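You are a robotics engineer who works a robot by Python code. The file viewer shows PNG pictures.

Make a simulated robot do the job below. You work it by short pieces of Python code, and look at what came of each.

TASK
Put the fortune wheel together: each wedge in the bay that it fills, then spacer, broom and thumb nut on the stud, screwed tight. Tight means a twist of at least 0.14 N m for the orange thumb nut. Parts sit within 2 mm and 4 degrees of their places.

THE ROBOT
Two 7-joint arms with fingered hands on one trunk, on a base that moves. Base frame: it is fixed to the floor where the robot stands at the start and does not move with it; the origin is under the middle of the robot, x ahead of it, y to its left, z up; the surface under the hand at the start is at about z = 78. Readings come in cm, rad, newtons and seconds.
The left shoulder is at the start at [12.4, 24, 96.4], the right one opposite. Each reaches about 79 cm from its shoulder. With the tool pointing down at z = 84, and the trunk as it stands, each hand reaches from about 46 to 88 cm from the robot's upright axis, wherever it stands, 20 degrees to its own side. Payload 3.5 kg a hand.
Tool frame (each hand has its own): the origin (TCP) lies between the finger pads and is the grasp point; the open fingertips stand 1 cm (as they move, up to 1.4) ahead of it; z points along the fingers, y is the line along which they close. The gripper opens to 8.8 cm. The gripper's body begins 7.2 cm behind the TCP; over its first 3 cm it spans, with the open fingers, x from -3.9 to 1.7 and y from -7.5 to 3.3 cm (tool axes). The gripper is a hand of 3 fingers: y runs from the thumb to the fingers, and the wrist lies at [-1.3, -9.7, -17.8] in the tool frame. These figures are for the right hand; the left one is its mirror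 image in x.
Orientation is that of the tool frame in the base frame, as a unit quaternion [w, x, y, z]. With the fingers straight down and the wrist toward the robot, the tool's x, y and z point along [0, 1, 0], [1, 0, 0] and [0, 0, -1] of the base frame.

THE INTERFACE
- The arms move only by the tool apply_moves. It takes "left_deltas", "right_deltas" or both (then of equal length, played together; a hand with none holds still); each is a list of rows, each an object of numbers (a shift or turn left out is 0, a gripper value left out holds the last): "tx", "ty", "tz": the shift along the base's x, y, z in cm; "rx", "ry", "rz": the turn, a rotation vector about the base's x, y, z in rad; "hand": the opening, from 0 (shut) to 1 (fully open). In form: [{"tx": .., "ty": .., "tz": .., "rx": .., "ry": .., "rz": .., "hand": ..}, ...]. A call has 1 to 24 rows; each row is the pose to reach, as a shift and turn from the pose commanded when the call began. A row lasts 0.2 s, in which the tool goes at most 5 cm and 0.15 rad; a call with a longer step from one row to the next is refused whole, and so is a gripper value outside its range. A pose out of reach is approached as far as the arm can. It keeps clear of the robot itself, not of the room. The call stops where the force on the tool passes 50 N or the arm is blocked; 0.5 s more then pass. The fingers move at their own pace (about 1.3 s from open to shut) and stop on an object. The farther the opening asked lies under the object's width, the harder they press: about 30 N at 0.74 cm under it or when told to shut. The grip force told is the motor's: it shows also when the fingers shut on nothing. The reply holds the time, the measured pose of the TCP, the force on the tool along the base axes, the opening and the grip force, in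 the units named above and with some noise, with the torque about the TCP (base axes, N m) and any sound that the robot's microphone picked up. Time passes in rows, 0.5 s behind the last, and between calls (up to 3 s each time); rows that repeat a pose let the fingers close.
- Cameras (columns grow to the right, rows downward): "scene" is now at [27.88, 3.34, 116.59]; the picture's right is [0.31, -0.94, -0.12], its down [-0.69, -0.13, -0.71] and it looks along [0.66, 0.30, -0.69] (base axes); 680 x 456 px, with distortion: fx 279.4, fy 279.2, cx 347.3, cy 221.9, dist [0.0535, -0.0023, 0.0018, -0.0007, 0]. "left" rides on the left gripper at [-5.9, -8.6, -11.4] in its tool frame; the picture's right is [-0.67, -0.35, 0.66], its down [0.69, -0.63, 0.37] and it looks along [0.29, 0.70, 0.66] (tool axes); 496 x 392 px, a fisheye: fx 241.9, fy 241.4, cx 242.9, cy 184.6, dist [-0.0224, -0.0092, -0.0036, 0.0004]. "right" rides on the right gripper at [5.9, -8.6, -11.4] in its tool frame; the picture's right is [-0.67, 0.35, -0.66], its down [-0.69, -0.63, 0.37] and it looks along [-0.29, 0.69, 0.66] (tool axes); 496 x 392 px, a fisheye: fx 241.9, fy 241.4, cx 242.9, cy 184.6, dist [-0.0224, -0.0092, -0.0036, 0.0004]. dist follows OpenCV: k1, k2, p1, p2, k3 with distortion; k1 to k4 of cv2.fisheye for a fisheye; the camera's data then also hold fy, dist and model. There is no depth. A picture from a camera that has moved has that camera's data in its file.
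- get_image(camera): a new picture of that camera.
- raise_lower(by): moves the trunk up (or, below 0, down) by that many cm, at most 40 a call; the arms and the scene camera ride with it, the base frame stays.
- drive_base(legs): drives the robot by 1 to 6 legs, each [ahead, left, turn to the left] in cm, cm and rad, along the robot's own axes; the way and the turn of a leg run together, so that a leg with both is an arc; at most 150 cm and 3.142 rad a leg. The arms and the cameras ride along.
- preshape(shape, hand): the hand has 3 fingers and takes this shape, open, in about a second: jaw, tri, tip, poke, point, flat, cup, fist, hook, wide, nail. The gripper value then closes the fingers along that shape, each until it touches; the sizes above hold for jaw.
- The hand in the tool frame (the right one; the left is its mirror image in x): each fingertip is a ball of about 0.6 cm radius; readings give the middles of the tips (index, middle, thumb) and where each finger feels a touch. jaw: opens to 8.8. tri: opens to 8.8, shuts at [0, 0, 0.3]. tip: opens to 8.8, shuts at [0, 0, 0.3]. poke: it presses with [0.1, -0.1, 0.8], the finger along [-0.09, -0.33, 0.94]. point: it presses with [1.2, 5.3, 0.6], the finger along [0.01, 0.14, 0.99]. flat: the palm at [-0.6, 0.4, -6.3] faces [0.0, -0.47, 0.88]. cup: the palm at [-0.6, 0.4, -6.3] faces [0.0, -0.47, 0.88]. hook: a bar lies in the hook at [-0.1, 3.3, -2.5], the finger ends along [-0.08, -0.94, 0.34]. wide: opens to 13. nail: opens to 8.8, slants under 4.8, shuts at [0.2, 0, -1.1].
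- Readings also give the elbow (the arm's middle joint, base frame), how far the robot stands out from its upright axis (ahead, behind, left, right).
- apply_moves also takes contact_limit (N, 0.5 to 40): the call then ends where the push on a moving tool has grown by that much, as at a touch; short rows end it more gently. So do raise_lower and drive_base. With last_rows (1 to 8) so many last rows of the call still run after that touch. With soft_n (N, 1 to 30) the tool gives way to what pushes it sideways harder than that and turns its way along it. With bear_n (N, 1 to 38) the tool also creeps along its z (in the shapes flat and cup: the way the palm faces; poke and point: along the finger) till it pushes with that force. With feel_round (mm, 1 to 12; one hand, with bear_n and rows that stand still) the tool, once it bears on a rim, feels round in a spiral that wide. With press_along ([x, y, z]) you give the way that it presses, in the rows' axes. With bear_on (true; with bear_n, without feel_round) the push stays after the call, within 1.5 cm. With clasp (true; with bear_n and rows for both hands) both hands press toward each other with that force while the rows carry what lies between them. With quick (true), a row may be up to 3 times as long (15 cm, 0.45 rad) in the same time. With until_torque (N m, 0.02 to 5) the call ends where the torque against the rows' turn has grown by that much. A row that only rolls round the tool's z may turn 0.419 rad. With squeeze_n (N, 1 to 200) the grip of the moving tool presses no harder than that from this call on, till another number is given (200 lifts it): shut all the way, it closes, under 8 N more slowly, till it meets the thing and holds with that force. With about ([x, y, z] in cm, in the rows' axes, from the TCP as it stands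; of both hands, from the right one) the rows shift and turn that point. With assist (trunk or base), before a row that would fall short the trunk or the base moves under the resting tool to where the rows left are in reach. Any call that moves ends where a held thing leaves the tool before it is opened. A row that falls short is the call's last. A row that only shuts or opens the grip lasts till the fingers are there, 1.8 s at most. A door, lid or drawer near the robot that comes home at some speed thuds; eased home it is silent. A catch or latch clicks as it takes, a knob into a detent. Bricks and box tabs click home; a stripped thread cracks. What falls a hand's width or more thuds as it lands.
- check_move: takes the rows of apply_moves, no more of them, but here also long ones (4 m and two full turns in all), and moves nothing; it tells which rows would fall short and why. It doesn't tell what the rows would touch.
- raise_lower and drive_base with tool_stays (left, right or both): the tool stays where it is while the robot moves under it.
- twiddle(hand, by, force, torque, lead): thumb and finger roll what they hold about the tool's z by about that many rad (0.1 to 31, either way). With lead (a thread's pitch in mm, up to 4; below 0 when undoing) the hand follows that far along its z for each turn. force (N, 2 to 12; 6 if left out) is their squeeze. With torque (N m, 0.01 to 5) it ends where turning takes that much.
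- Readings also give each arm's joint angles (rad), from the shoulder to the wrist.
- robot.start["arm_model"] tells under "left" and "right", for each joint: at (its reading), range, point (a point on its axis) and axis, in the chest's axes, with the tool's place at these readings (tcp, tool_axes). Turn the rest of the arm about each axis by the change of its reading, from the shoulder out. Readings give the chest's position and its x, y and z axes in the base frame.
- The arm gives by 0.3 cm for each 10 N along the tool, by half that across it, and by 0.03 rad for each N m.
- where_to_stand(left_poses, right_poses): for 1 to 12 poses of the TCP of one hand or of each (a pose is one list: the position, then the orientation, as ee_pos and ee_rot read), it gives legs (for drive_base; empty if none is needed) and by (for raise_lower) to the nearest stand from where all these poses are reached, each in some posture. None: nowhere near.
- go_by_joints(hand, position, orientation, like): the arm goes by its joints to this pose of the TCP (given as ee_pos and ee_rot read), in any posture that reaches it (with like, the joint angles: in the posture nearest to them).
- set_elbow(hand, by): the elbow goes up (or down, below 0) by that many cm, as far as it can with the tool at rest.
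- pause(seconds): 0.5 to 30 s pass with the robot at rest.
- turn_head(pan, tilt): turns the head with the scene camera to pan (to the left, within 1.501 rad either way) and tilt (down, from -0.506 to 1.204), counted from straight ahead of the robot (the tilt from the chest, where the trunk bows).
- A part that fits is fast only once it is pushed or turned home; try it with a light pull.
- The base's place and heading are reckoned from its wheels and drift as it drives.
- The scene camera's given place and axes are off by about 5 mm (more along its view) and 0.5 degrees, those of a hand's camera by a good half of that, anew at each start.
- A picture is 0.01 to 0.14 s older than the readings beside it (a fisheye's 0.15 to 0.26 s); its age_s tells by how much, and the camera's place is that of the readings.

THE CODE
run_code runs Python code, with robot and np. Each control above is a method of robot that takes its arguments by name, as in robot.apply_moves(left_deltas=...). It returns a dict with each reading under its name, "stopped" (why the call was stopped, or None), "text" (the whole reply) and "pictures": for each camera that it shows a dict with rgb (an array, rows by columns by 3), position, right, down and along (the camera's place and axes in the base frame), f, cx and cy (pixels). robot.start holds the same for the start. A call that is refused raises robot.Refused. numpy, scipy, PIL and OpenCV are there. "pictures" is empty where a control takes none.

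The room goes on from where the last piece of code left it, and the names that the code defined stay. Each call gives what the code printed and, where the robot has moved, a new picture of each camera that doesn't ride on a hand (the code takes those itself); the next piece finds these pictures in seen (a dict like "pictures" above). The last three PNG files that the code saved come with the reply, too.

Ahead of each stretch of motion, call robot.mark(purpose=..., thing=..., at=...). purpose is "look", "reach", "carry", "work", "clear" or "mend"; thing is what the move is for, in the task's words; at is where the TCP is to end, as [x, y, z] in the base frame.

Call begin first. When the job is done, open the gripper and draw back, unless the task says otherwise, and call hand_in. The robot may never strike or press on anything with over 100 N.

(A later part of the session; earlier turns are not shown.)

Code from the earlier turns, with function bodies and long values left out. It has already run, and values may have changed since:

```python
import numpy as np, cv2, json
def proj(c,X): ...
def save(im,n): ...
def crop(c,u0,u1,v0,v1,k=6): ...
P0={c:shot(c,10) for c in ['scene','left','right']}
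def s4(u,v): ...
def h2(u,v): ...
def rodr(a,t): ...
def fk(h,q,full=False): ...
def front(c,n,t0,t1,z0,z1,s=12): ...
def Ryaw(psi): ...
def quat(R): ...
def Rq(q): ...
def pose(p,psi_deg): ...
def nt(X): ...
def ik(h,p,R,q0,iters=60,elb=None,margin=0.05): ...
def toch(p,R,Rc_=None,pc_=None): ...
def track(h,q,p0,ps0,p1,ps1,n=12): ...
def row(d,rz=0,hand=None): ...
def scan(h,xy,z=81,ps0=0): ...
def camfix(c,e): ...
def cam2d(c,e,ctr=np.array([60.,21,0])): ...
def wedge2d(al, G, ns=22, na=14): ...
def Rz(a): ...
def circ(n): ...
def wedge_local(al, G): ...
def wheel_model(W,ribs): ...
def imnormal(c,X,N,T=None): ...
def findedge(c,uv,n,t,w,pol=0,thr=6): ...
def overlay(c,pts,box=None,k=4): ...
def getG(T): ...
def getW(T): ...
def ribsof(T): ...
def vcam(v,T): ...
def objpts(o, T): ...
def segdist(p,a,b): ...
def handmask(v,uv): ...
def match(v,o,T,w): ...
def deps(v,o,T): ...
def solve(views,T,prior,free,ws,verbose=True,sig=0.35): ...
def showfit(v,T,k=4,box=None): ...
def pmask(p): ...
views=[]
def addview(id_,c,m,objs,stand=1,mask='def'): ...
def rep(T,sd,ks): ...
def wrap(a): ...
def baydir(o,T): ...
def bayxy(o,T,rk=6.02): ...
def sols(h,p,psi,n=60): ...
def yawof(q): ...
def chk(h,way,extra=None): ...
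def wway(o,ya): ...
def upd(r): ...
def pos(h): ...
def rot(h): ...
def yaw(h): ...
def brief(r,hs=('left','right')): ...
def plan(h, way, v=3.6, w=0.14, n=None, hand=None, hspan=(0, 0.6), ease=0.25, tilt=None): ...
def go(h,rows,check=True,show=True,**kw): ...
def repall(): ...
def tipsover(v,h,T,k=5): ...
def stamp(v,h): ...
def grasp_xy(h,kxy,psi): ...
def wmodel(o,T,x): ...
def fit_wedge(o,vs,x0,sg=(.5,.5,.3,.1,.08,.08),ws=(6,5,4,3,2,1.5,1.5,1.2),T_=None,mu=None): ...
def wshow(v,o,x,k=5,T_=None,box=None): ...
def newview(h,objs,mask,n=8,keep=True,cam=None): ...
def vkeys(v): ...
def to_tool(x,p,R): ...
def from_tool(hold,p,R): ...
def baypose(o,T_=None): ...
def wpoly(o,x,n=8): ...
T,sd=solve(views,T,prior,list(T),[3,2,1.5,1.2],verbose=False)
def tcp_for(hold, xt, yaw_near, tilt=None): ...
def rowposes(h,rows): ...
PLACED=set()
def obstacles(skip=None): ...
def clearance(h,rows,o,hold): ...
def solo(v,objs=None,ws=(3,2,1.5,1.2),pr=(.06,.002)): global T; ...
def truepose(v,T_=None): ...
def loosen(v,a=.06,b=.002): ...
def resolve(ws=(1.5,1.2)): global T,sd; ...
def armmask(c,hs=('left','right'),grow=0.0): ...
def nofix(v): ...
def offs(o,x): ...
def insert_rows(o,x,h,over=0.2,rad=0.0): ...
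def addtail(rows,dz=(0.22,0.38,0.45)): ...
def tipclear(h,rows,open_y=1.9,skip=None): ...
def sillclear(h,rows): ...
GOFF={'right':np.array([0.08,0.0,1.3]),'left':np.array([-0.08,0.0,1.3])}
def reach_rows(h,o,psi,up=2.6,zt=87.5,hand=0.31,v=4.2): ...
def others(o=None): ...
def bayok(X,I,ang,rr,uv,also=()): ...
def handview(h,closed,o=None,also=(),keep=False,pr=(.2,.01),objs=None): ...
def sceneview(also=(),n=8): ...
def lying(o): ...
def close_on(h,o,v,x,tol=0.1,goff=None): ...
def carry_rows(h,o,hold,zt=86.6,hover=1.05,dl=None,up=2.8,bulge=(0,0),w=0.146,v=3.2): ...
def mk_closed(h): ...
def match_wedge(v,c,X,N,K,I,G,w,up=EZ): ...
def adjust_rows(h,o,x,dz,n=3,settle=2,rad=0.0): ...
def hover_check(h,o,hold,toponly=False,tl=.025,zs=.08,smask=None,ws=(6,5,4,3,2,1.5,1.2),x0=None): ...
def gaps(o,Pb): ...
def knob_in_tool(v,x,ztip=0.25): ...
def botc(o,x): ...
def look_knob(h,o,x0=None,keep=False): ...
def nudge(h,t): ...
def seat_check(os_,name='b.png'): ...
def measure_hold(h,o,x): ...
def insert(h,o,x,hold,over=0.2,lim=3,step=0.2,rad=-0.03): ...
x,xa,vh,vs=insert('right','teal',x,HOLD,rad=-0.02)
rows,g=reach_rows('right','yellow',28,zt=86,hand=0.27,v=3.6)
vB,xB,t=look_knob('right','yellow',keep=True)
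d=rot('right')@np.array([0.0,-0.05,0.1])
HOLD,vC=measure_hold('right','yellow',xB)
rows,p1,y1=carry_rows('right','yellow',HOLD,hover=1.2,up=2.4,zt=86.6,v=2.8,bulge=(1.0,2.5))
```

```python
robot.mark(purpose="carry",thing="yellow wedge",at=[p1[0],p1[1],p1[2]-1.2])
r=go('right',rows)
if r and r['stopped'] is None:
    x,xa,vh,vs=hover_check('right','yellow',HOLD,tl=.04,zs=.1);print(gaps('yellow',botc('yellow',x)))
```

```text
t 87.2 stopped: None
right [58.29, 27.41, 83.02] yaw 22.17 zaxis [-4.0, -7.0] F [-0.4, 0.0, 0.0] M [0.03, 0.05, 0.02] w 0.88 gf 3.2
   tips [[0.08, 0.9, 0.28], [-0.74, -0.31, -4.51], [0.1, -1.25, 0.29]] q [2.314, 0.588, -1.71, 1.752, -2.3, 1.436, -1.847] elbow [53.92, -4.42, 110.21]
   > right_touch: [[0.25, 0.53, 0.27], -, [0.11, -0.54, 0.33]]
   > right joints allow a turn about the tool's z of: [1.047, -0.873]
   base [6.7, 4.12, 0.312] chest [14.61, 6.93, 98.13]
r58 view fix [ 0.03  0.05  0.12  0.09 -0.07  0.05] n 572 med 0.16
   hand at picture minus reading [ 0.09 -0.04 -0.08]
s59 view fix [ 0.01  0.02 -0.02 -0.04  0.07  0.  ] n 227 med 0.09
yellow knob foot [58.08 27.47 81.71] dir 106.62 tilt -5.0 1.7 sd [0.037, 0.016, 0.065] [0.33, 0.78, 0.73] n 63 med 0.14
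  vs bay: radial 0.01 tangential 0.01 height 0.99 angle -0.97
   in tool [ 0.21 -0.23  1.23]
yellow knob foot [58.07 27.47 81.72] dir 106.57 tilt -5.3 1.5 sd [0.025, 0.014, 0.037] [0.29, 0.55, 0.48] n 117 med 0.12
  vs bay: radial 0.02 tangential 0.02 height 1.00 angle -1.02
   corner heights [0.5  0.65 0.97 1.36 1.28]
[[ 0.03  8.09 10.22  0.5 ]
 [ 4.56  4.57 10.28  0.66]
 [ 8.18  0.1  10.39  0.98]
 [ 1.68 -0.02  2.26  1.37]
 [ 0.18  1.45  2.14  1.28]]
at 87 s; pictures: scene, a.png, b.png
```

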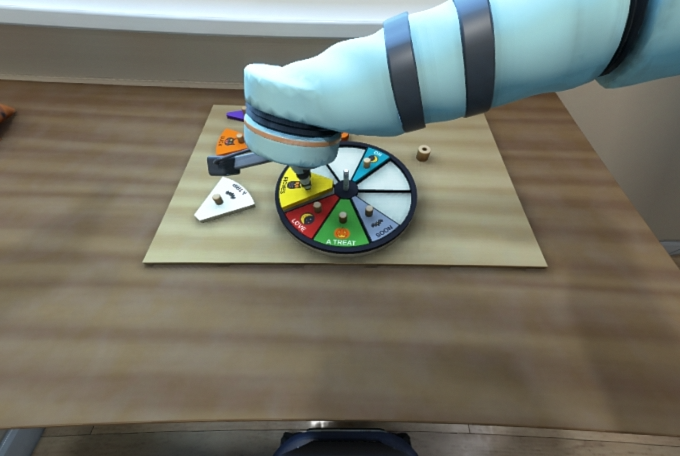

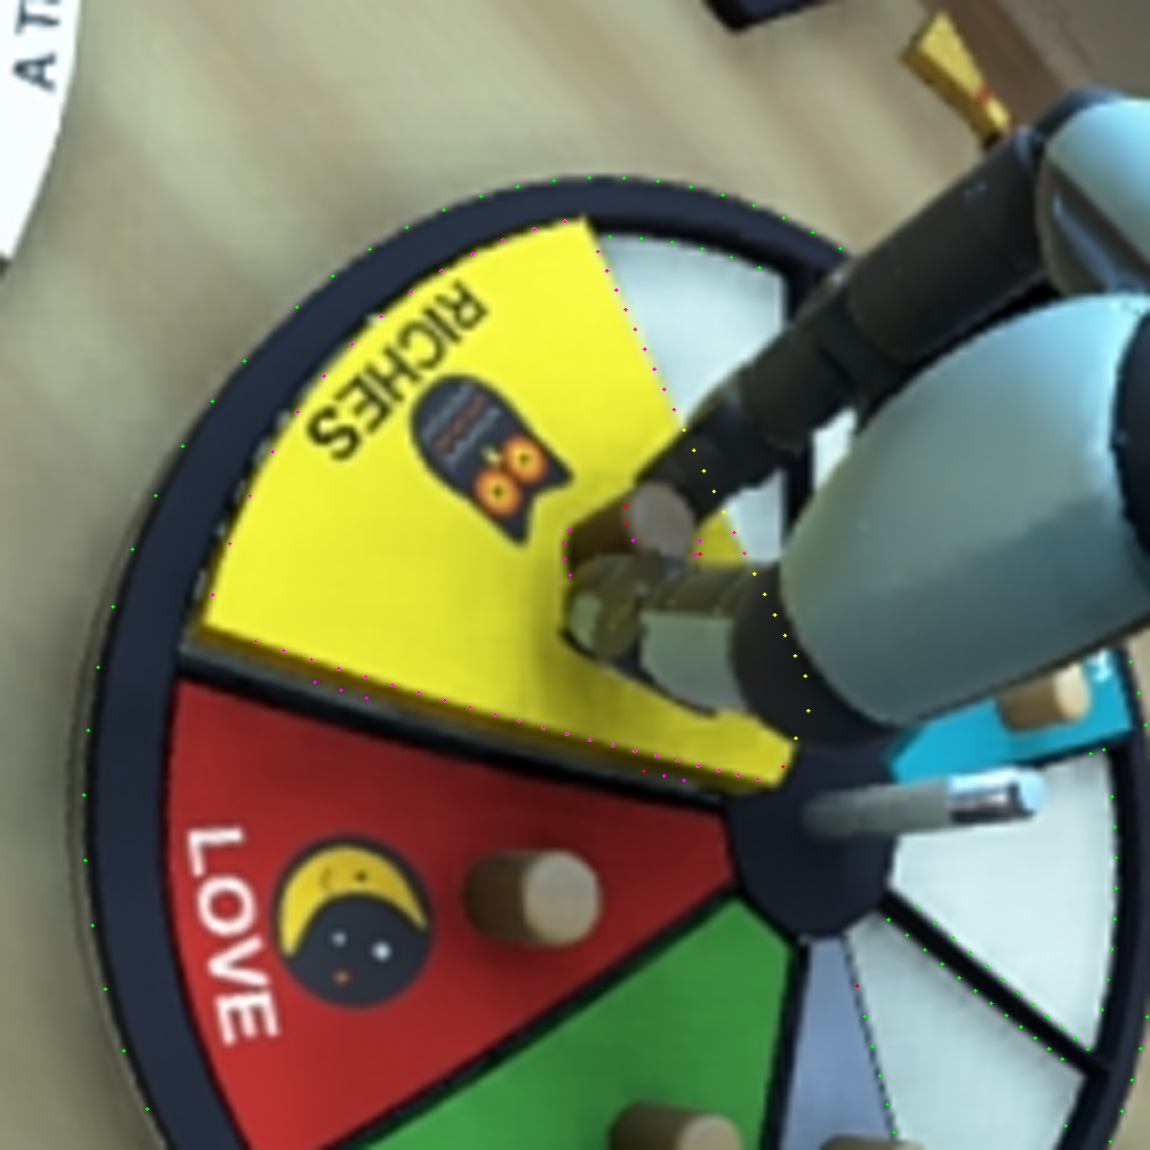

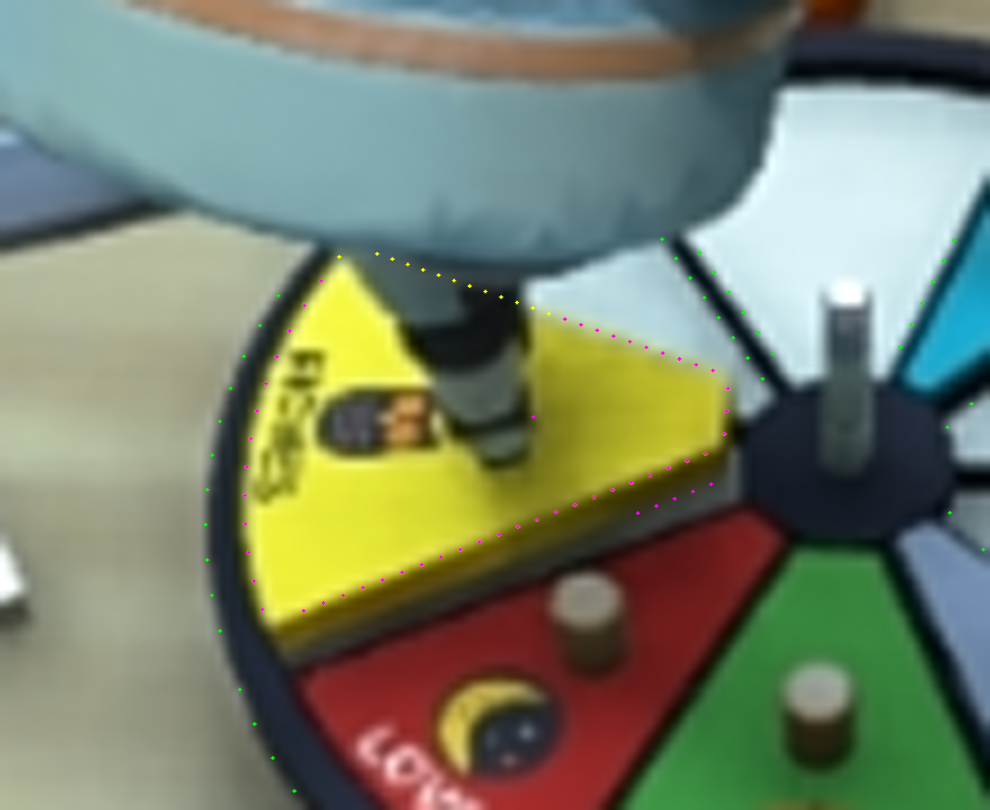

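```python
b=baypose('yellow');u_=np.array([np.cos(b[3]),np.sin(b[3])]);tg=np.array([-u_[1],u_[0]])
HOLD=to_tool(x,*truepose(vh))
zs=[0.0,0.1,0.3,0.5,0.7,0.9,1.05,1.2]
rows=adjust_rows('right','yellow',x,-np.array(zs),n=1,rad=0.02)
for rw,z in zip(rows,zs):
    e=-0.1*np.clip((z-0.5)/0.5,0,1)*u_;rw['tx']+=e[0];rw['ty']+=e[1]
z0=pos('right')[2];r=go('right',rows,contact_limit=3.5);print('went down',z0-pos('right')[2])
x0=from_tool(HOLD,pos('right'),rot('right'));x0[4:]*=0.3
x,xa,vh,vs=hover_check('right','yellow',HOLD,toponly=True,tl=.06,zs=.15,x0=x0);print(gaps('yellow',botc('yellow',x)))
```

```text
t 89.0 stopped: stopped in row 7 (right hand): the force on the tool changed by as much as was asked; the commanded pose now lies on the row's line, as far along as the tool got
right [58.25, 27.22, 82.42] yaw 23.10 zaxis [3.0, -2.0] F [0.2, -0.4, 2.7] M [-0.06, 0.01, 0.03] w 0.88 gf 3.5
   tips [[0.08, 0.9, 0.28], [-0.66, -0.33, -4.62], [0.02, -1.06, 0.13]] q [2.304, 0.592, -1.717, 1.765, -2.321, 1.419, -1.838] elbow [54.06, -4.4, 110.02]
   > right_touch: [[0.09, 0.52, 0.32], -, [0.07, -0.78, 0.44]]
   > right joints allow a turn about the tool's z of: [1.222, -0.873]
   > stopped in row 7 (right hand): the force on the tool changed by as much as was asked; the commanded pose now lies on the row's line, as far along as the tool got
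   base [6.7, 4.12, 0.312] chest [14.57, 6.91, 98.13]
went down 0.5999999999999943
r60 view fix [ 0.01  0.09  0.13  0.06 -0.18  0.13] n 564 med 0.15
   hand at picture minus reading [ 0.06 -0.06 -0.13]
s61 view fix [ 0.01  0.02 -0.02 -0.04  0.08 -0.  ] n 213 med 0.08
yellow knob foot [58.12 27.31 81.25] dir 110.90 tilt -3.7 2.2 sd [0.045, 0.015, 0.083] [0.3, 0.94, 0.81] n 52 med 0.13
  vs bay: radial -0.15 tangential 0.02 height 0.53 angle 3.31
   in tool [ 0.21 -0.12  1.04]
yellow knob foot [58.09 27.31 81.25] dir 111.01 tilt -4.4 3.3 sd [0.027, 0.014, 0.041] [0.28, 0.57, 0.54] n 103 med 0.12
  vs bay: radial -0.14 tangential 0.04 height 0.53 angle 3.42
   corner heights [0.   0.31 0.73 0.8  0.67]
[[ 0.41  7.9  10.28  0.01]
 [ 4.83  4.17 10.15  0.32]
 [ 8.21 -0.37 10.08  0.73]
 [ 1.35  0.12  1.96  0.81]
 [-0.09  1.64  2.17  0.67]]
at 89 s; pictures: scene, a.png, b.png
```

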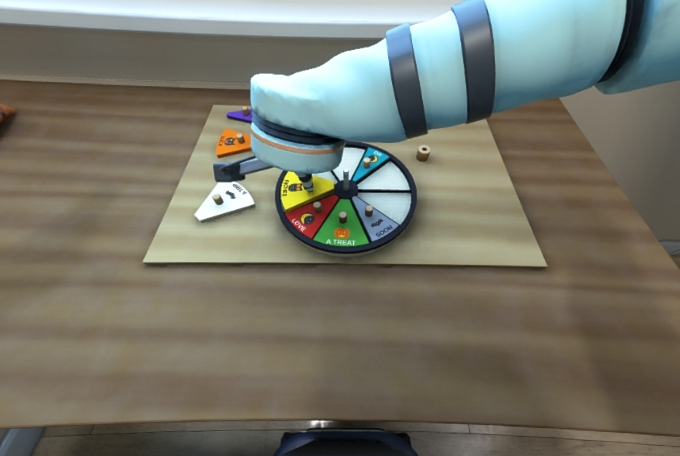

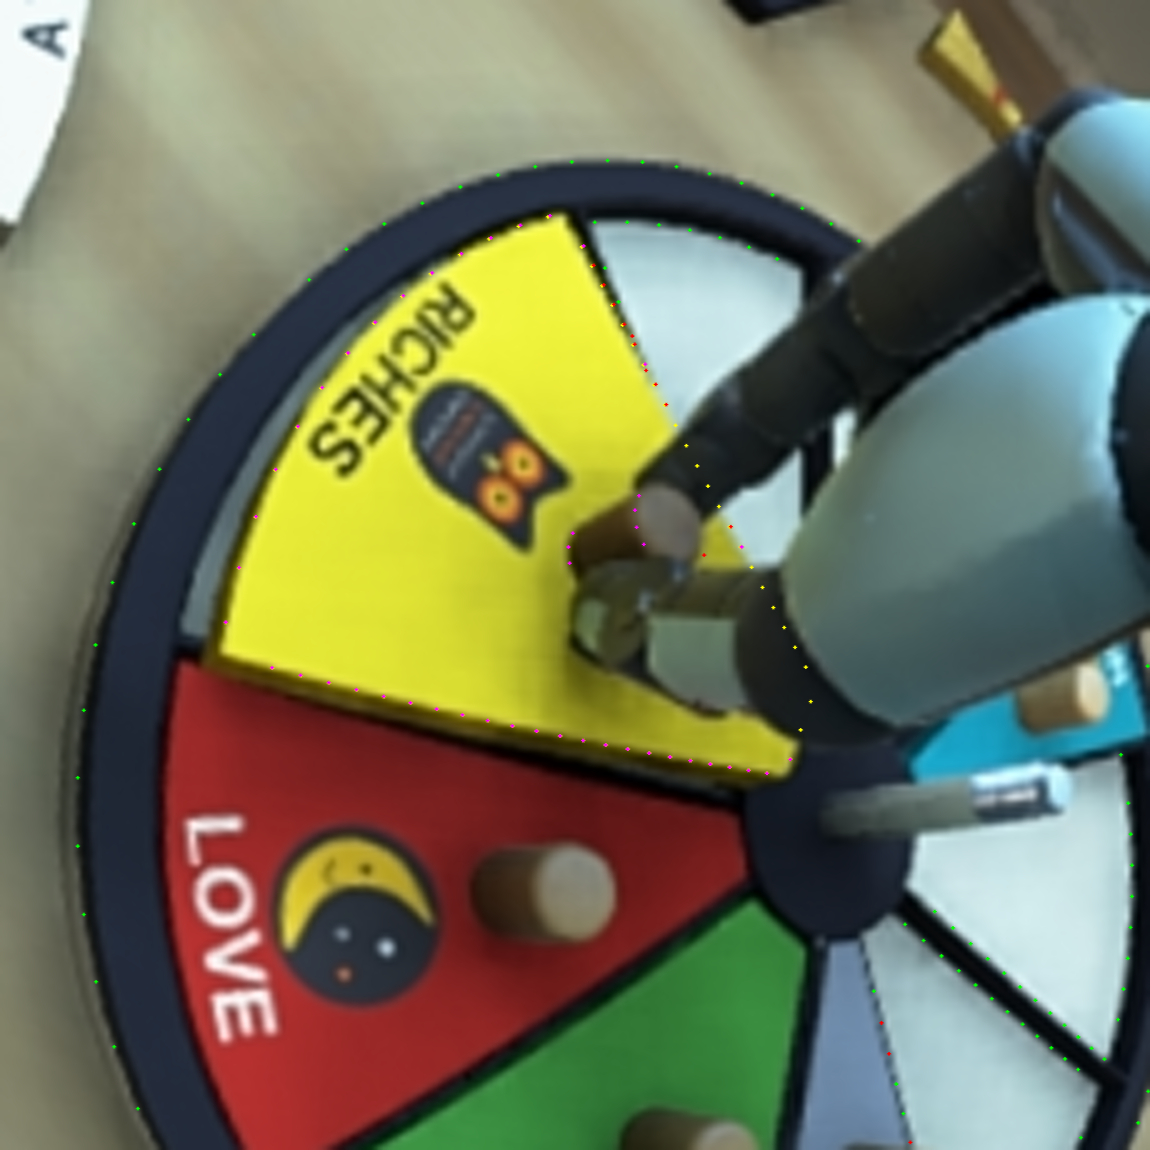

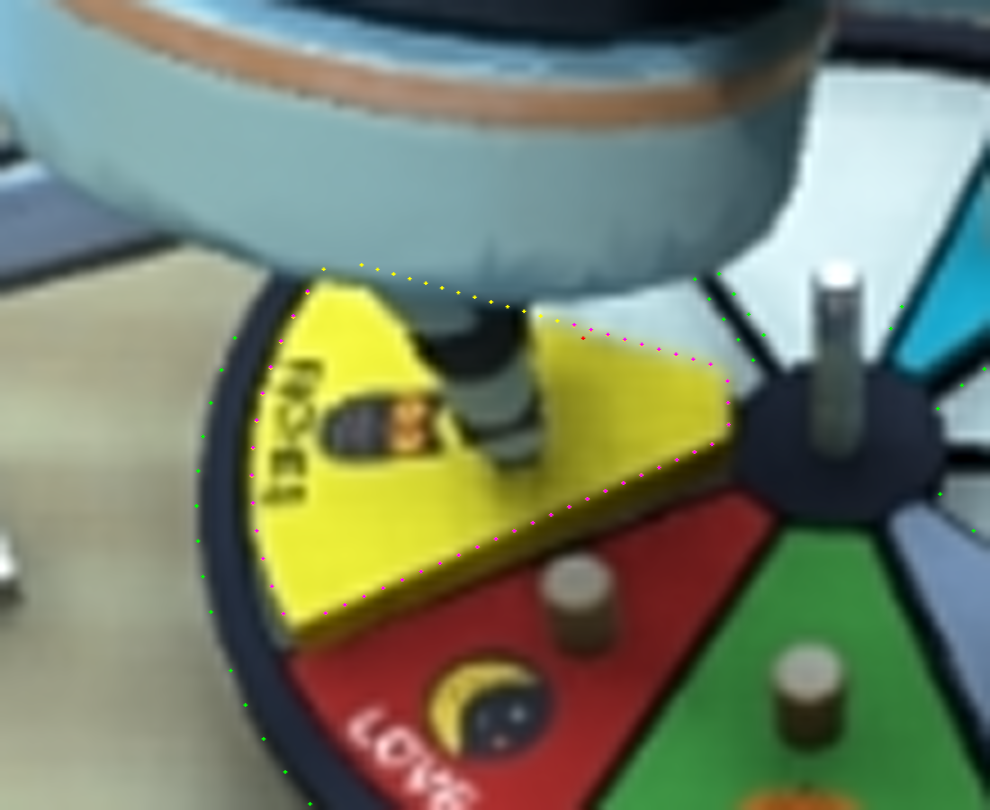

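```python
robot.mark(purpose="mend",thing="yellow wedge",at=list(pos('right')-[0,0,0.55]))
HOLD=to_tool(x,*truepose(vh))
zs=[-0.12,-0.15,-0.12,0.0,0.15,0.3,0.45,0.6,0.7]
rows=adjust_rows('right','yellow',x,-np.array(zs),n=3,rad=0.02)
z0=pos('right')[2];r=go('right',rows,contact_limit=3.5);print('went down',z0-pos('right')[2])
x0=from_tool(HOLD,pos('right'),rot('right'));x0[4:]*=0.4
x,xa,vh,vs=hover_check('right','yellow',HOLD,toponly=True,tl=.06,zs=.15,x0=x0);print(gaps('yellow',botc('yellow',x)))
```

```text
t 91.3 stopped: None
right [58.21, 27.52, 81.73] yaw 19.63 zaxis [-5.0, -4.0] F [-0.1, -1.6, 2.8] M [0.01, -0.04, -0.01] w 0.87 gf 5.6
   tips [[0.08, 0.9, 0.28], [-0.76, -0.31, -4.48], [0.05, -1.24, 0.22]] q [2.3, 0.562, -1.726, 1.74, -2.323, 1.45, -1.794] elbow [53.86, -3.8, 109.75]
   > right_touch: [[0.21, 0.53, 0.4], -, [0.1, -0.69, 0.26]]
   > right joints allow a turn about the tool's z of: [1.047, -1.047]
   base [6.7, 4.12, 0.312] chest [14.58, 6.89, 98.14]
went down 0.6899999999999977
r62 view fix [0.06 0.11 0.01 0.26 0.01 0.15] n 505 med 0.17
   hand at picture minus reading [ 0.02 -0.09 -0.  ]
s63 view fix [ 0.01  0.02 -0.03 -0.06  0.07 -0.03] n 200 med 0.10
yellow knob foot [58.08 27.53 80.73] dir 107.87 tilt -0.1 0.8 sd [0.044, 0.015, 0.071] [0.35, 0.72, 0.83] n 55 med 0.10
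  vs bay: radial 0.06 tangential -0.01 height 0.01 angle 0.28
   in tool [ 0.14 -0.11  1.  ]
yellow knob foot [58.09 27.53 80.69] dir 107.93 tilt 0.2 0.5 sd [0.031, 0.014, 0.045] [0.32, 0.64, 0.5] n 104 med 0.13
  vs bay: radial 0.06 tangential -0.02 height -0.03 angle 0.34
   corner heights [-0.04 -0.    0.02 -0.04 -0.06]
[[ 0.14  8.2  10.44 -0.04]
 [ 4.64  4.61 10.41 -0.  ]
 [ 8.19  0.1  10.4   0.02]
 [ 1.58  0.15  2.27 -0.04]
 [ 0.09  1.64  2.3  -0.06]]
at 91 s; pictures: scene, a.png, b.png
```

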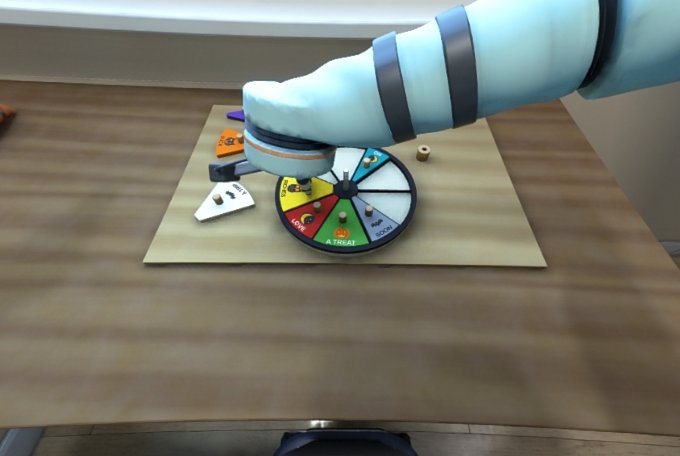

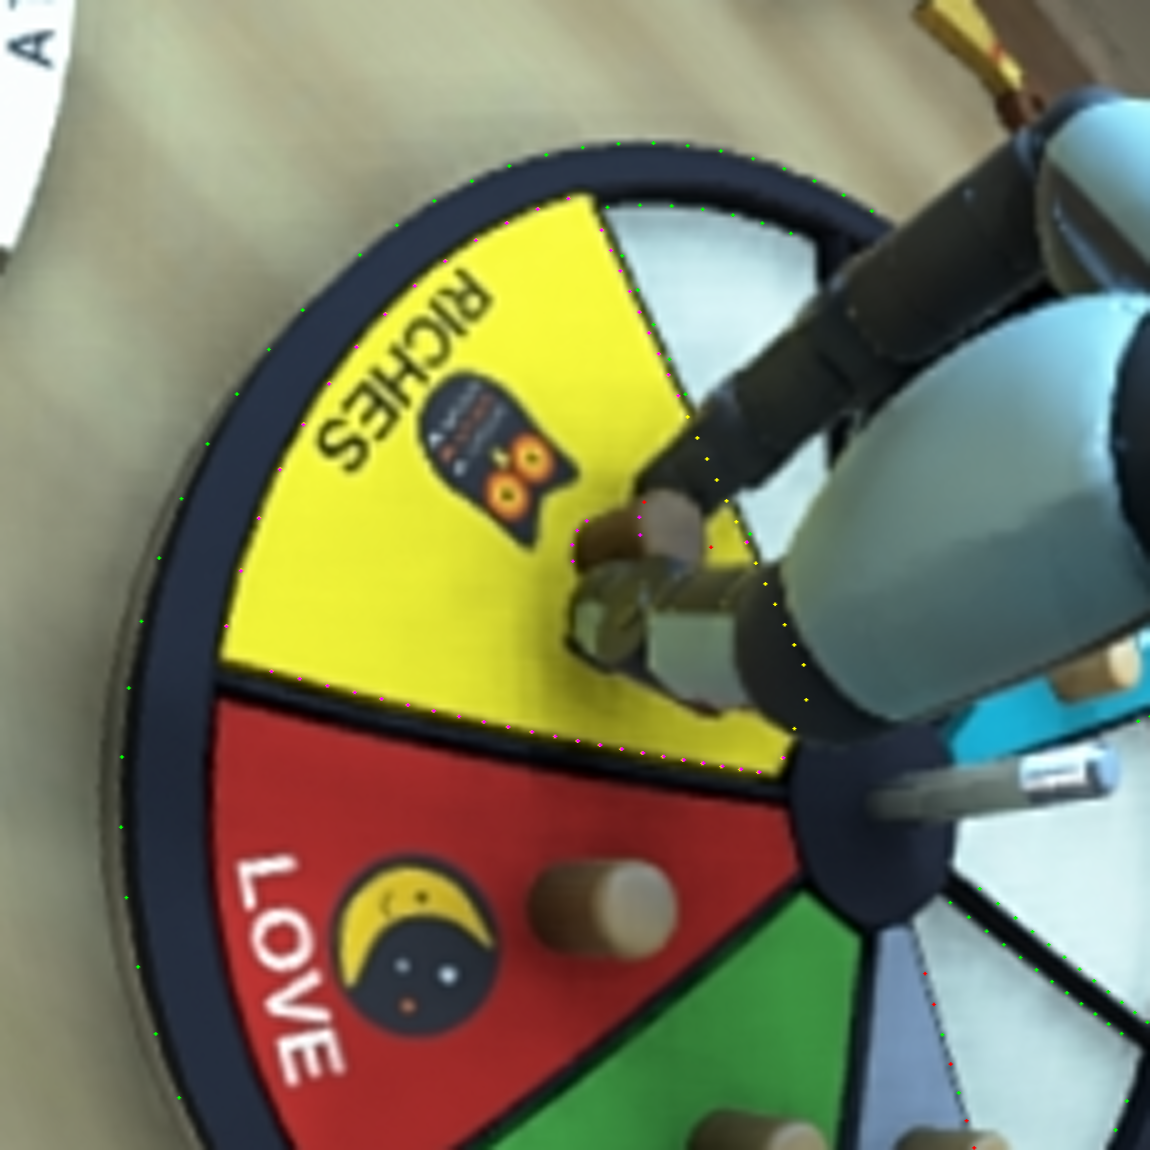

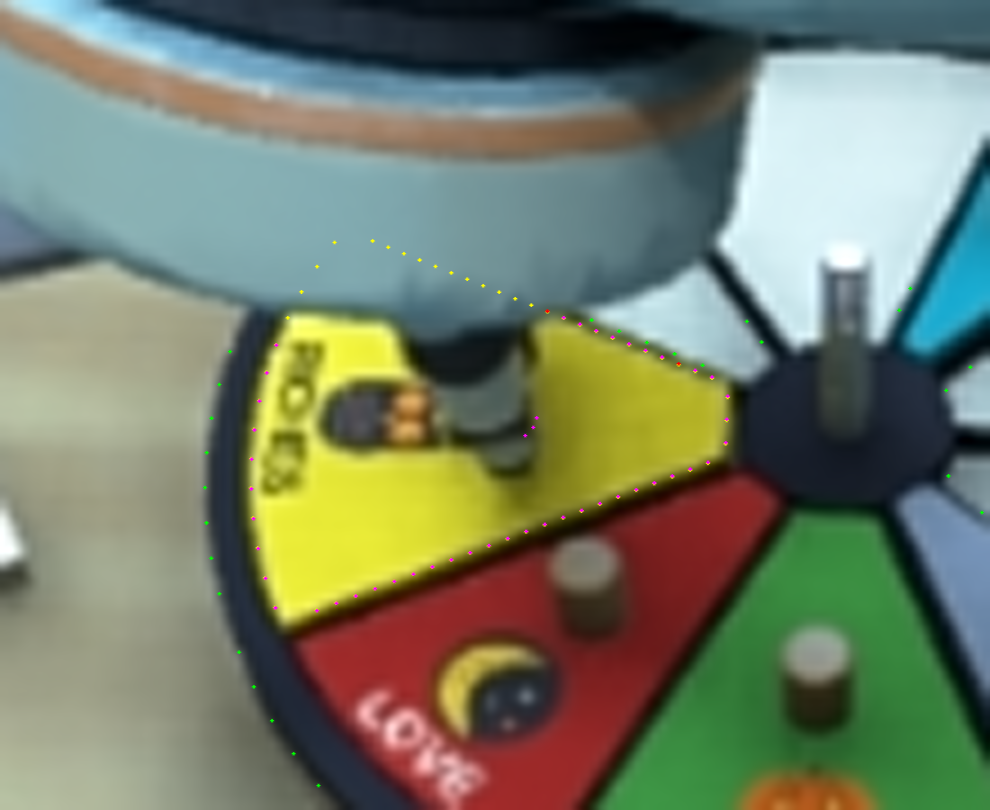

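```python
PLACED.add('yellow')
vR_open=vB   # right-hand picture with the tips at 0.27, for the left hand's centring
robot.mark(purpose="clear",thing="yellow wedge",at=[70.8,-5.5,92])
r=go('right',[{'hand':0.27}],check=False,show=False)
robot.mark(purpose="reach",thing="white wedge",at=[T['white_x'],T['white_y'],80.8])
r=upd(robot.preshape(shape='tip',hand='left'));brief(r,('left',))
def both(rl,rr,**kw):
    n=max(len(rl),len(rr));rl=rl+[rl[-1]]*(n-len(rl));rr=rr+[rr[-1]]*(n-len(rr))
    c=robot.check_move(left_deltas=rl,right_deltas=rr)
    if 'every row is in reach' not in c['text']: print('NOT MOVED',c['text']);return None
    r=upd(robot.apply_moves(left_deltas=rl,right_deltas=rr,**kw));brief(r);return r
p0=pos('right');y0=yaw('right')
rr=plan('right',[(p0+[0,0,4.5],y0),([61,19,91],y0),([70.8,-5.5,92],18)],v=4.2)
print('right',len(rr),tipclear('right',rr))
GOFF['left']=np.array([-0.15,-0.03,1.25])
psi=-5;g=lying('white')[:3]-Ryaw(np.radians(psi))@GOFF['left']
rl=addtail(plan('left',[(g+[-3,3,11],0),(g+[0,0,4],psi),(g+[0,0,2.45],psi)],v=3.2,hand=(0.93,0.27),hspan=(0,0.7)))
print('left',len(rl),g)
r=both(rl,rr)
vB=handview('left',False,keep=True,pr=(.3,.01));vB['thin']=True;loosen(vB,.08,.002)
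save(crop(vB['c'],0,496,0,392,3),'a.png')
```

```text
t 93.7 stopped: None
left [38.66, 52.83, 103.86] yaw 17.98 zaxis [-1.0, -4.0] F [-0.7, -0.3, 0.2] M [-0.02, 0.03, 0.0] w 8.79 gf 0.1
   tips [[-0.12, 4.88, 0.21], [0.73, -0.34, -3.58], [-0.02, -4.98, 0.09]] q [0.298, 1.808, 0.871, 1.997, 2.4, -2.023, 1.328] elbow [7.07, 59.65, 105.25]
   > right_touch: [[0.17, 0.65, 0.22], -, [0.1, -0.56, 0.09]]
   base [6.7, 4.12, 0.312] chest [14.56, 6.92, 98.14]
right 13 [(0.6, 'yellow'), (1.6, 'red'), (4.3, 'stud')]
left 15 [51.99 40.13 80.77]
t 95.0 stopped: stopped in row 4 (right hand): the held thing left the tool; the commanded pose is now the measured one
left [41.06, 50.76, 101.73] yaw 13.90 zaxis [-5.0, -3.0] F [-0.8, -0.1, -0.7] M [-0.04, 0.02, -0.02] w 5.9 gf 2.3
   tips [[-0.09, 3.38, 0.37], [0.84, -0.27, -4.04], [-0.01, -3.59, 0.22]] q [0.298, 1.871, 0.761, 2.037, 2.316, -1.805, 1.225] elbow [7.36, 59.02, 106.73]
right [58.4, 26.96, 86.47] yaw 19.54 zaxis [-5.0, -7.0] F [0.3, 1.1, 1.1] M [-0.02, 0.01, 0.0] w 2.0 gf 0.0
   tips [[0.09, 1.88, 0.34], [-0.76, -0.31, -4.08], [0.0, -1.86, 0.27]] q [2.384, 0.627, -1.695, 1.752, -2.231, 1.482, -1.883] elbow [53.31, -5.29, 112.87]
   > left joints allow a turn about the tool's z of: [0.873, -1.571]
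   > right joints allow a turn about the tool's z of: [1.222, -0.873]
   > stopped in row 4 (right hand): the held thing left the tool; the commanded pose is now the measured one
   base [6.7, 4.13, 0.312] chest [14.69, 7.04, 98.16]
l64 view fix [ 0.36 -0.22 -0.21  0.35 -0.53  0.39] n 612 med 0.15
   hand at picture minus reading [ 0.04 -0.43  0.06]
at 95 s; pictures: scene, a.png
```

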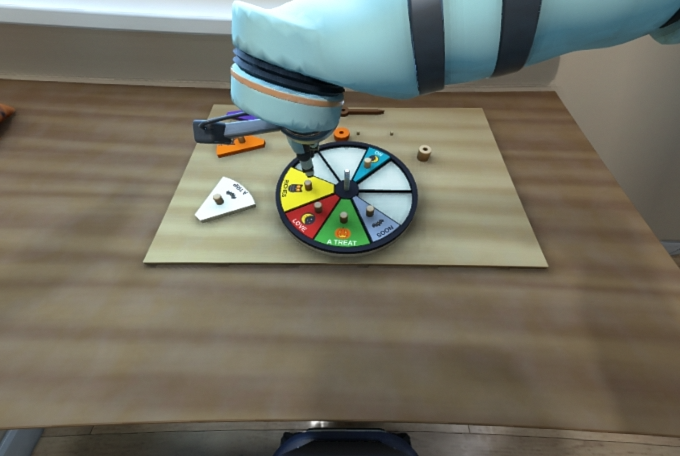

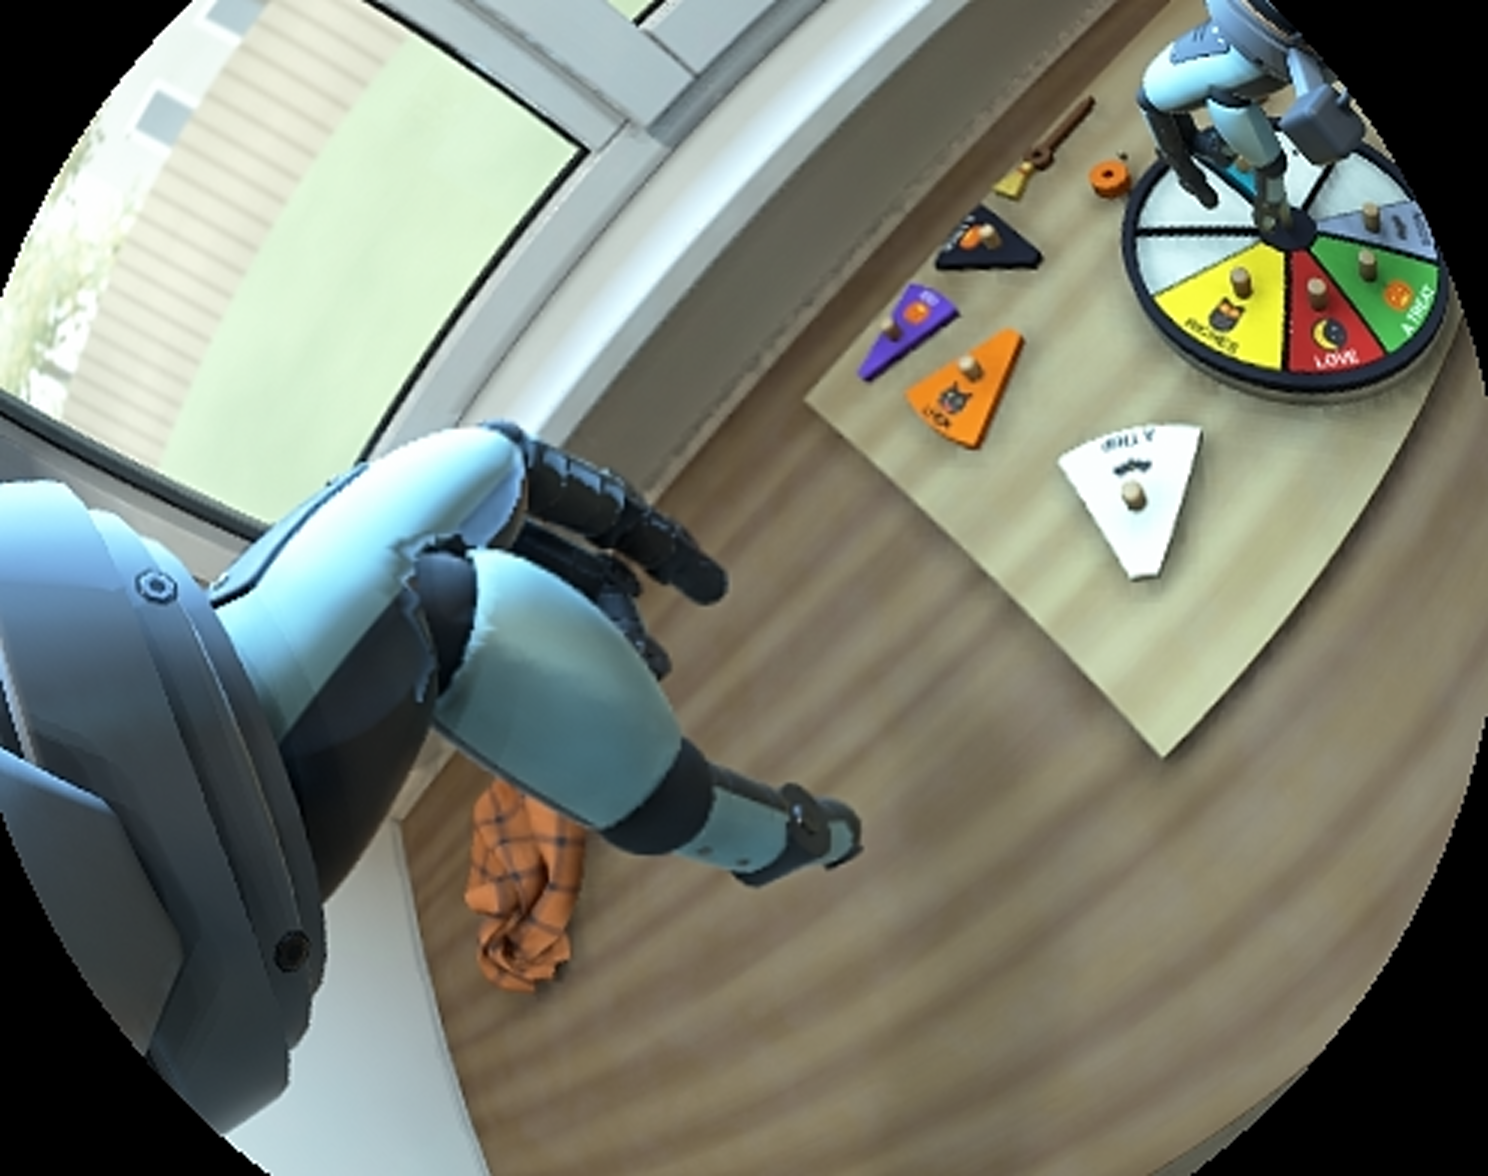

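```python
views.remove(vB)
p0=pos('right');y0=yaw('right')
rr=plan('right',[([61,19,91],y0),([70.8,-5.5,92],18)],v=4.2)
rl=addtail(plan('left',[(g+[-3,3,11],0),(g+[0,0,4],psi),(g+[0,0,2.45],psi)],v=3.2,hand=(0.62,0.27),hspan=(0,0.6)))
r=both(rl,rr)
vB=handview('left',False,keep=True,pr=(.3,.01));vB['thin']=True;loosen(vB,.08,.002)
save(crop(vB['c'],0,496,0,392,3),'a.png')
vs=seat_check(['yellow','red','teal'])
```

```text
t 98.8 stopped: None
left [51.78, 39.75, 83.08] yaw -4.94 zaxis [3.0, 3.0] F [-0.1, 1.0, -0.2] M [-0.04, 0.02, -0.02] w 2.35 gf 0.1
   tips [[-0.04, 1.87, 0.34], [0.79, -0.33, -3.93], [-0.09, -1.9, 0.34]] q [-0.452, 2.4, 0.77, 2.101, 1.583, -0.661, 1.108] elbow [19.03, 54.08, 113.81]
right [70.91, -5.7, 92.14] yaw 18.14 zaxis [2.0, 6.0] F [-0.2, -0.1, -0.3] M [0.0, 0.02, 0.0] w 2.04 gf 0.1
   tips [[0.09, 1.88, 0.34], [-0.76, -0.31, -4.08], [0.0, -1.86, 0.27]] q [2.358, 1.665, -1.773, 2.025, -2.053, 1.281, -2.583] elbow [46.28, -34.47, 110.36]
   > left joints allow a turn about the tool's z of: [0.175, -0.873]
   > right joints allow a turn about the tool's z of: [5.76, -0.175]
   base [6.7, 4.12, 0.312] chest [14.87, 6.91, 98.24]
l65 view fix [ 0.1   0.1   0.08 -0.05 -0.03 -0.03] n 377 med 0.21
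   hand at picture minus reading [-0.04  0.03 -0.15]
s66 view fix [ 0.01  0.03 -0.02 -0.03  0.09 -0.02] n 317 med 0.09
yellow knob foot [58.06 27.52 80.7 ] dir 108.19 tilt 0.3 0.7 sd [0.081, 0.062, 0.108] [0.69, 0.89, 0.8] n 83 med 0.12
  vs bay: radial 0.06 tangential 0.02 height -0.02 angle 0.60
red knob foot [54.57 24.46 80.7 ] dir 152.99 tilt -0.1 0.2 sd [0.079, 0.051, 0.117] [0.82, 1.09, 1.08] n 76 med 0.05
  vs bay: radial -0.01 tangential 0.02 height -0.02 angle 0.14
teal knob foot [65.68 20.04 80.72] dir -15.87 tilt 0.1 -0.1 sd [0.107, 0.041, 0.107] [0.76, 1.37, 0.87] n 74 med 0.18
  vs bay: radial 0.02 tangential -0.06 height 0.00 angle -0.05
at 99 s; pictures: scene, a.png, b.png
```

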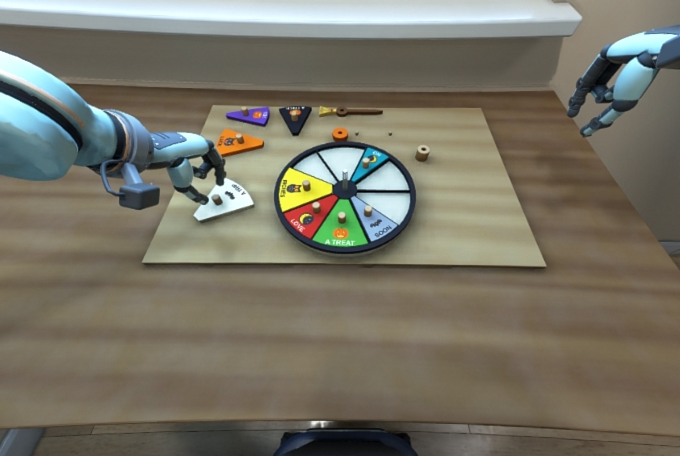

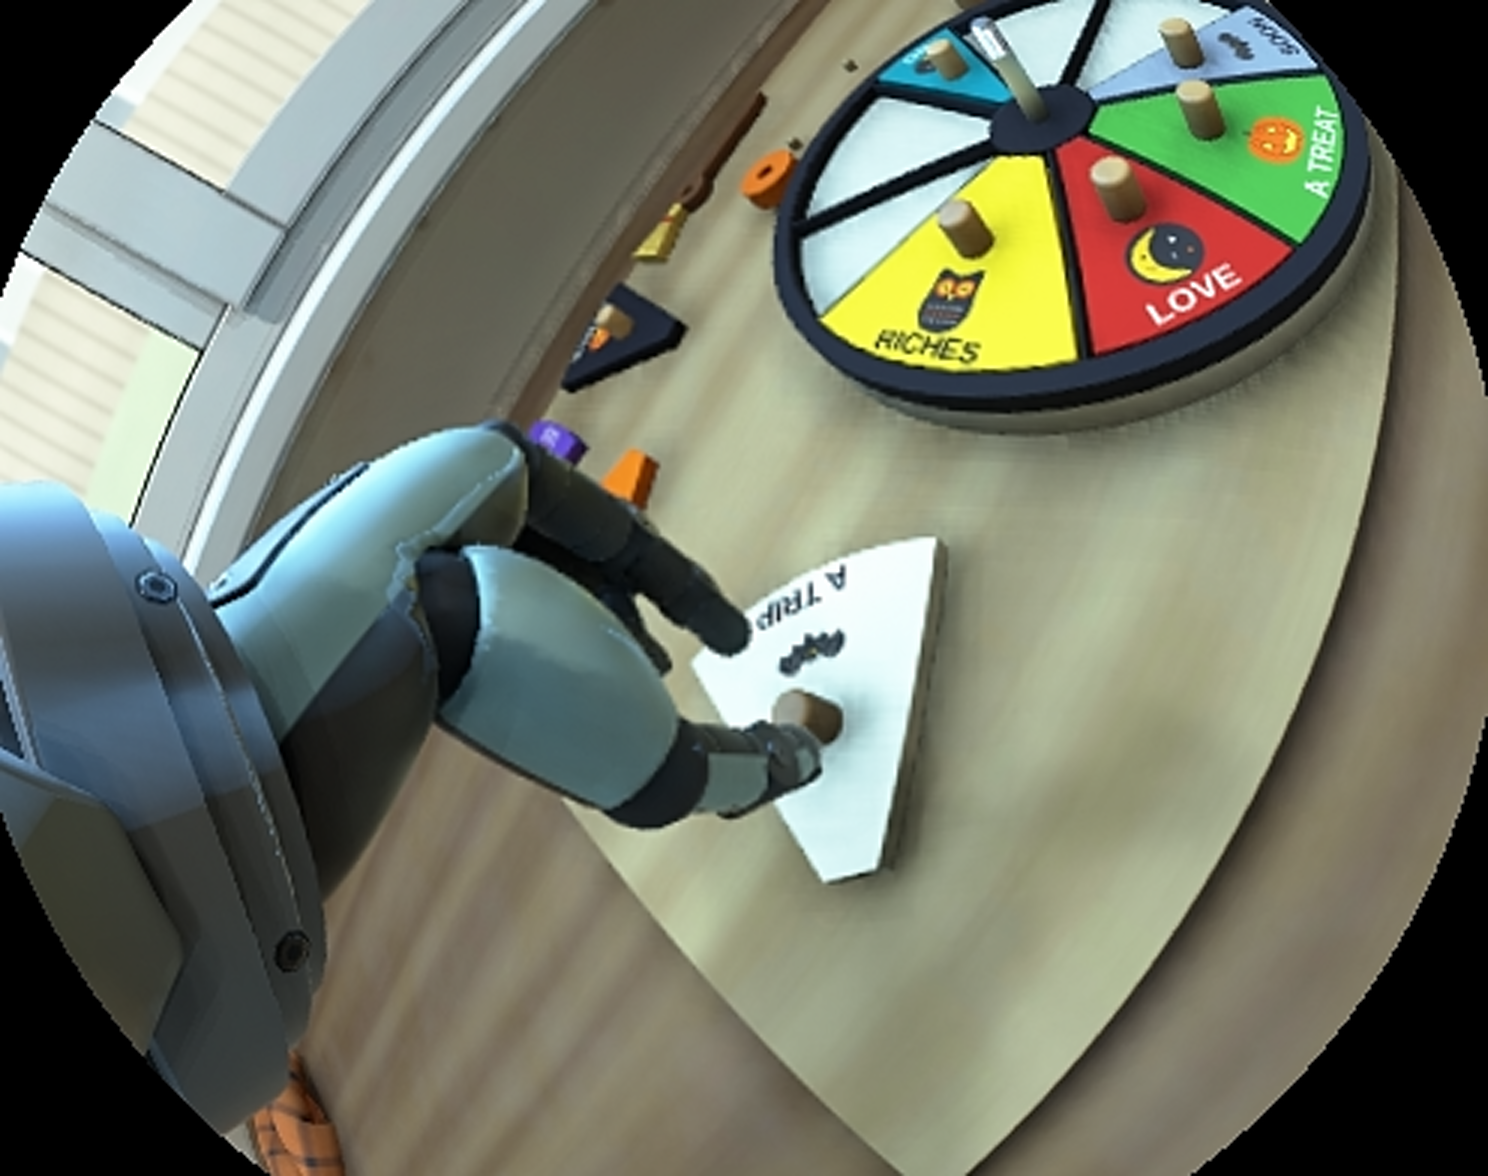

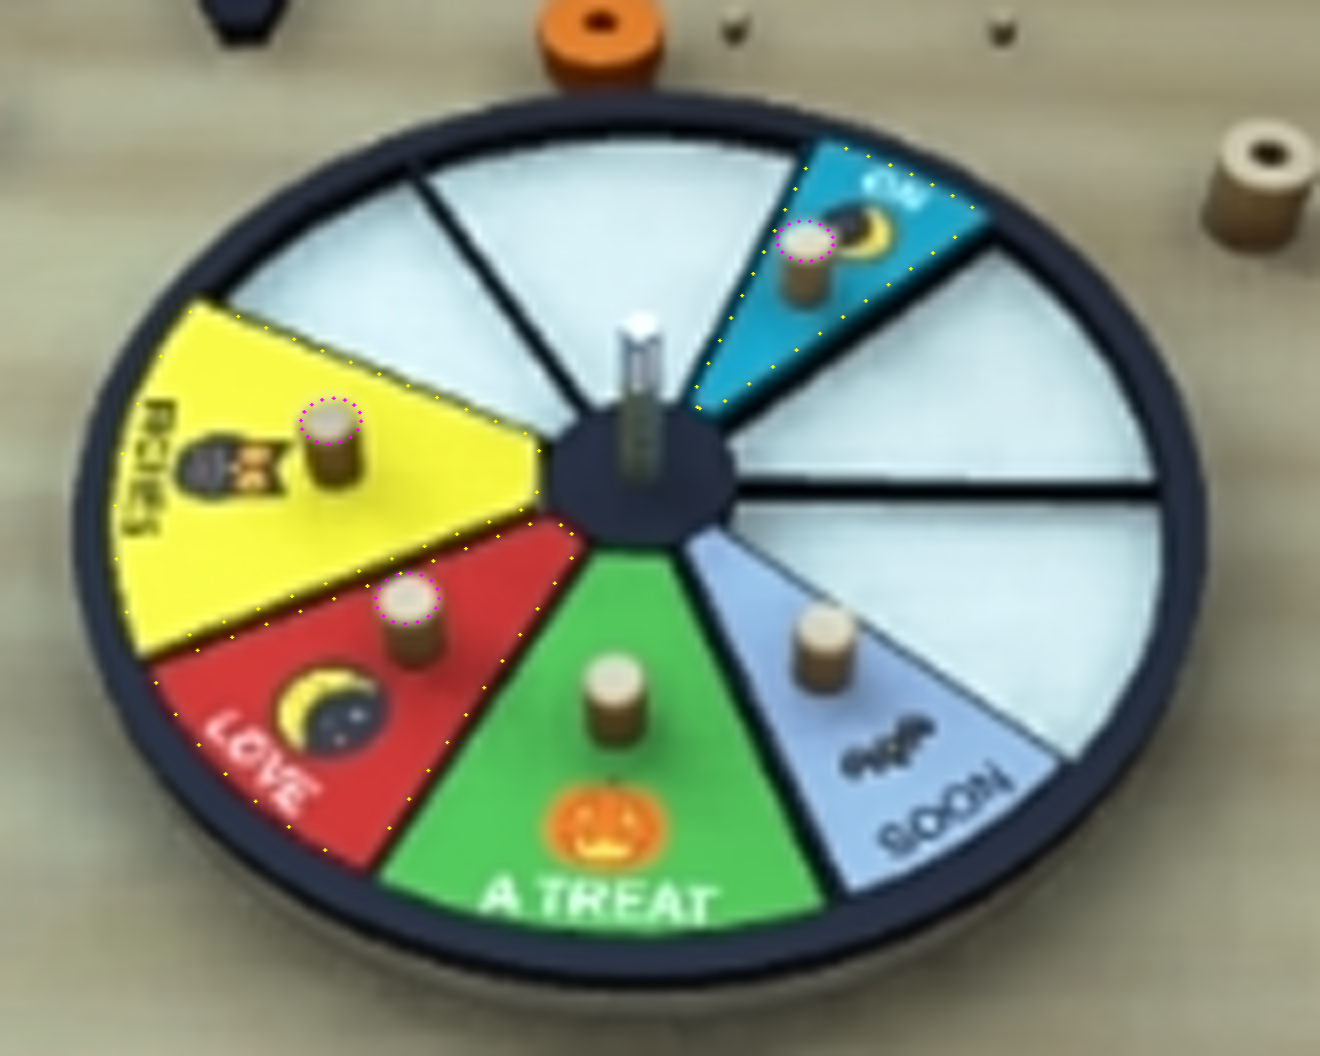

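```python
def toolcam(h,T_=None):
    T_=T_ or T;base=P0[h];sx=1 if h=='right' else -1
    p=np.array(robot.start[h+'_ee_pos']);R=Rq(robot.start[h+'_ee_rot'])
    c={k:base[k] for k in ('f','fy','cx','cy','dist','model')};c['position']=R.T@(base['position']-p)
    for k in ('right','down','along'): c[k]=R.T@base[k]
    return camfix(c,np.array([T_[h+str(i)] for i in range(6)]))
def toolplane(h,rgb,z=0.25,s=60,rx=2.5,ry=3.5):
    c=toolcam(h);sx=1 if h=='right' else -1
    X,Y=np.meshgrid(np.arange(-rx*s,rx*s)/s,-np.arange(-ry*s,ry*s)/s)
    uv=proj(c,np.stack([-sx*X,Y,np.full_like(X,z)],-1)).astype(np.float32)
    im=np.ascontiguousarray(np.clip(cv2.remap(np.asarray(rgb,np.float32),uv[...,0],uv[...,1],cv2.INTER_CUBIC),0,255).astype(np.uint8))
    im=np.clip((im/255.)**0.6*255,0,255).astype(np.uint8)
    for k in np.arange(-3,3.1,0.5):
        cv2.line(im,(int((k+rx)*s),0),(int((k+rx)*s),im.shape[0]),(255,0,0) if k==0 else (255,255,0),1) if abs(k)<=1 else None
        cv2.line(im,(0,int((k+ry)*s)),(25,int((k+ry)*s)),(255,0,0),1)
    return im
resolve((2,1.5,1.2));rep(T,sd,['zb','zf','w_x','w_y']+[m+str(i) for m in ('left','right') for i in range(6)])
print(vR_open['tips'],vB['tips'])
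vRed=[v for v in views if v['id']=='r40'][0];print(vRed['tips'])
save(np.hstack([toolplane('right',vR_open['c']['rgb'],s=100),toolplane('right',vRed['c']['rgb'],s=100),toolplane('left',vB['c']['rgb'],s=100)]),'a.png')
```

```text
zb=78.760(0.093)  zf=79.949(0.093)  w_x=59.907(0.037)  w_y=21.743(0.039)  left0=0.193(0.086)  left1=-0.002(0.073)  left2=-0.230(0.081)  left3=0.002(0.001)  left4=0.005(0.001)  left5=-0.006(0.001)  right0=0.032(0.063)  right1=0.017(0.050)  right2=-0.075(0.065)  right3=-0.002(0.001)  right4=0.001(0.001)  right5=0.002(0.001)
[[0.08, 1.76, 0.29], [-0.73, -0.34, -3.97], [-0.08, -1.76, 0.2]] [[-0.04, 1.87, 0.34], [0.79, -0.33, -3.93], [-0.09, -1.9, 0.34]]
[[0.0, 1.97, 0.25], [-0.69, -0.31, -3.99], [0.04, -1.99, 0.21]]
at 99 s; pictures: a.png
```

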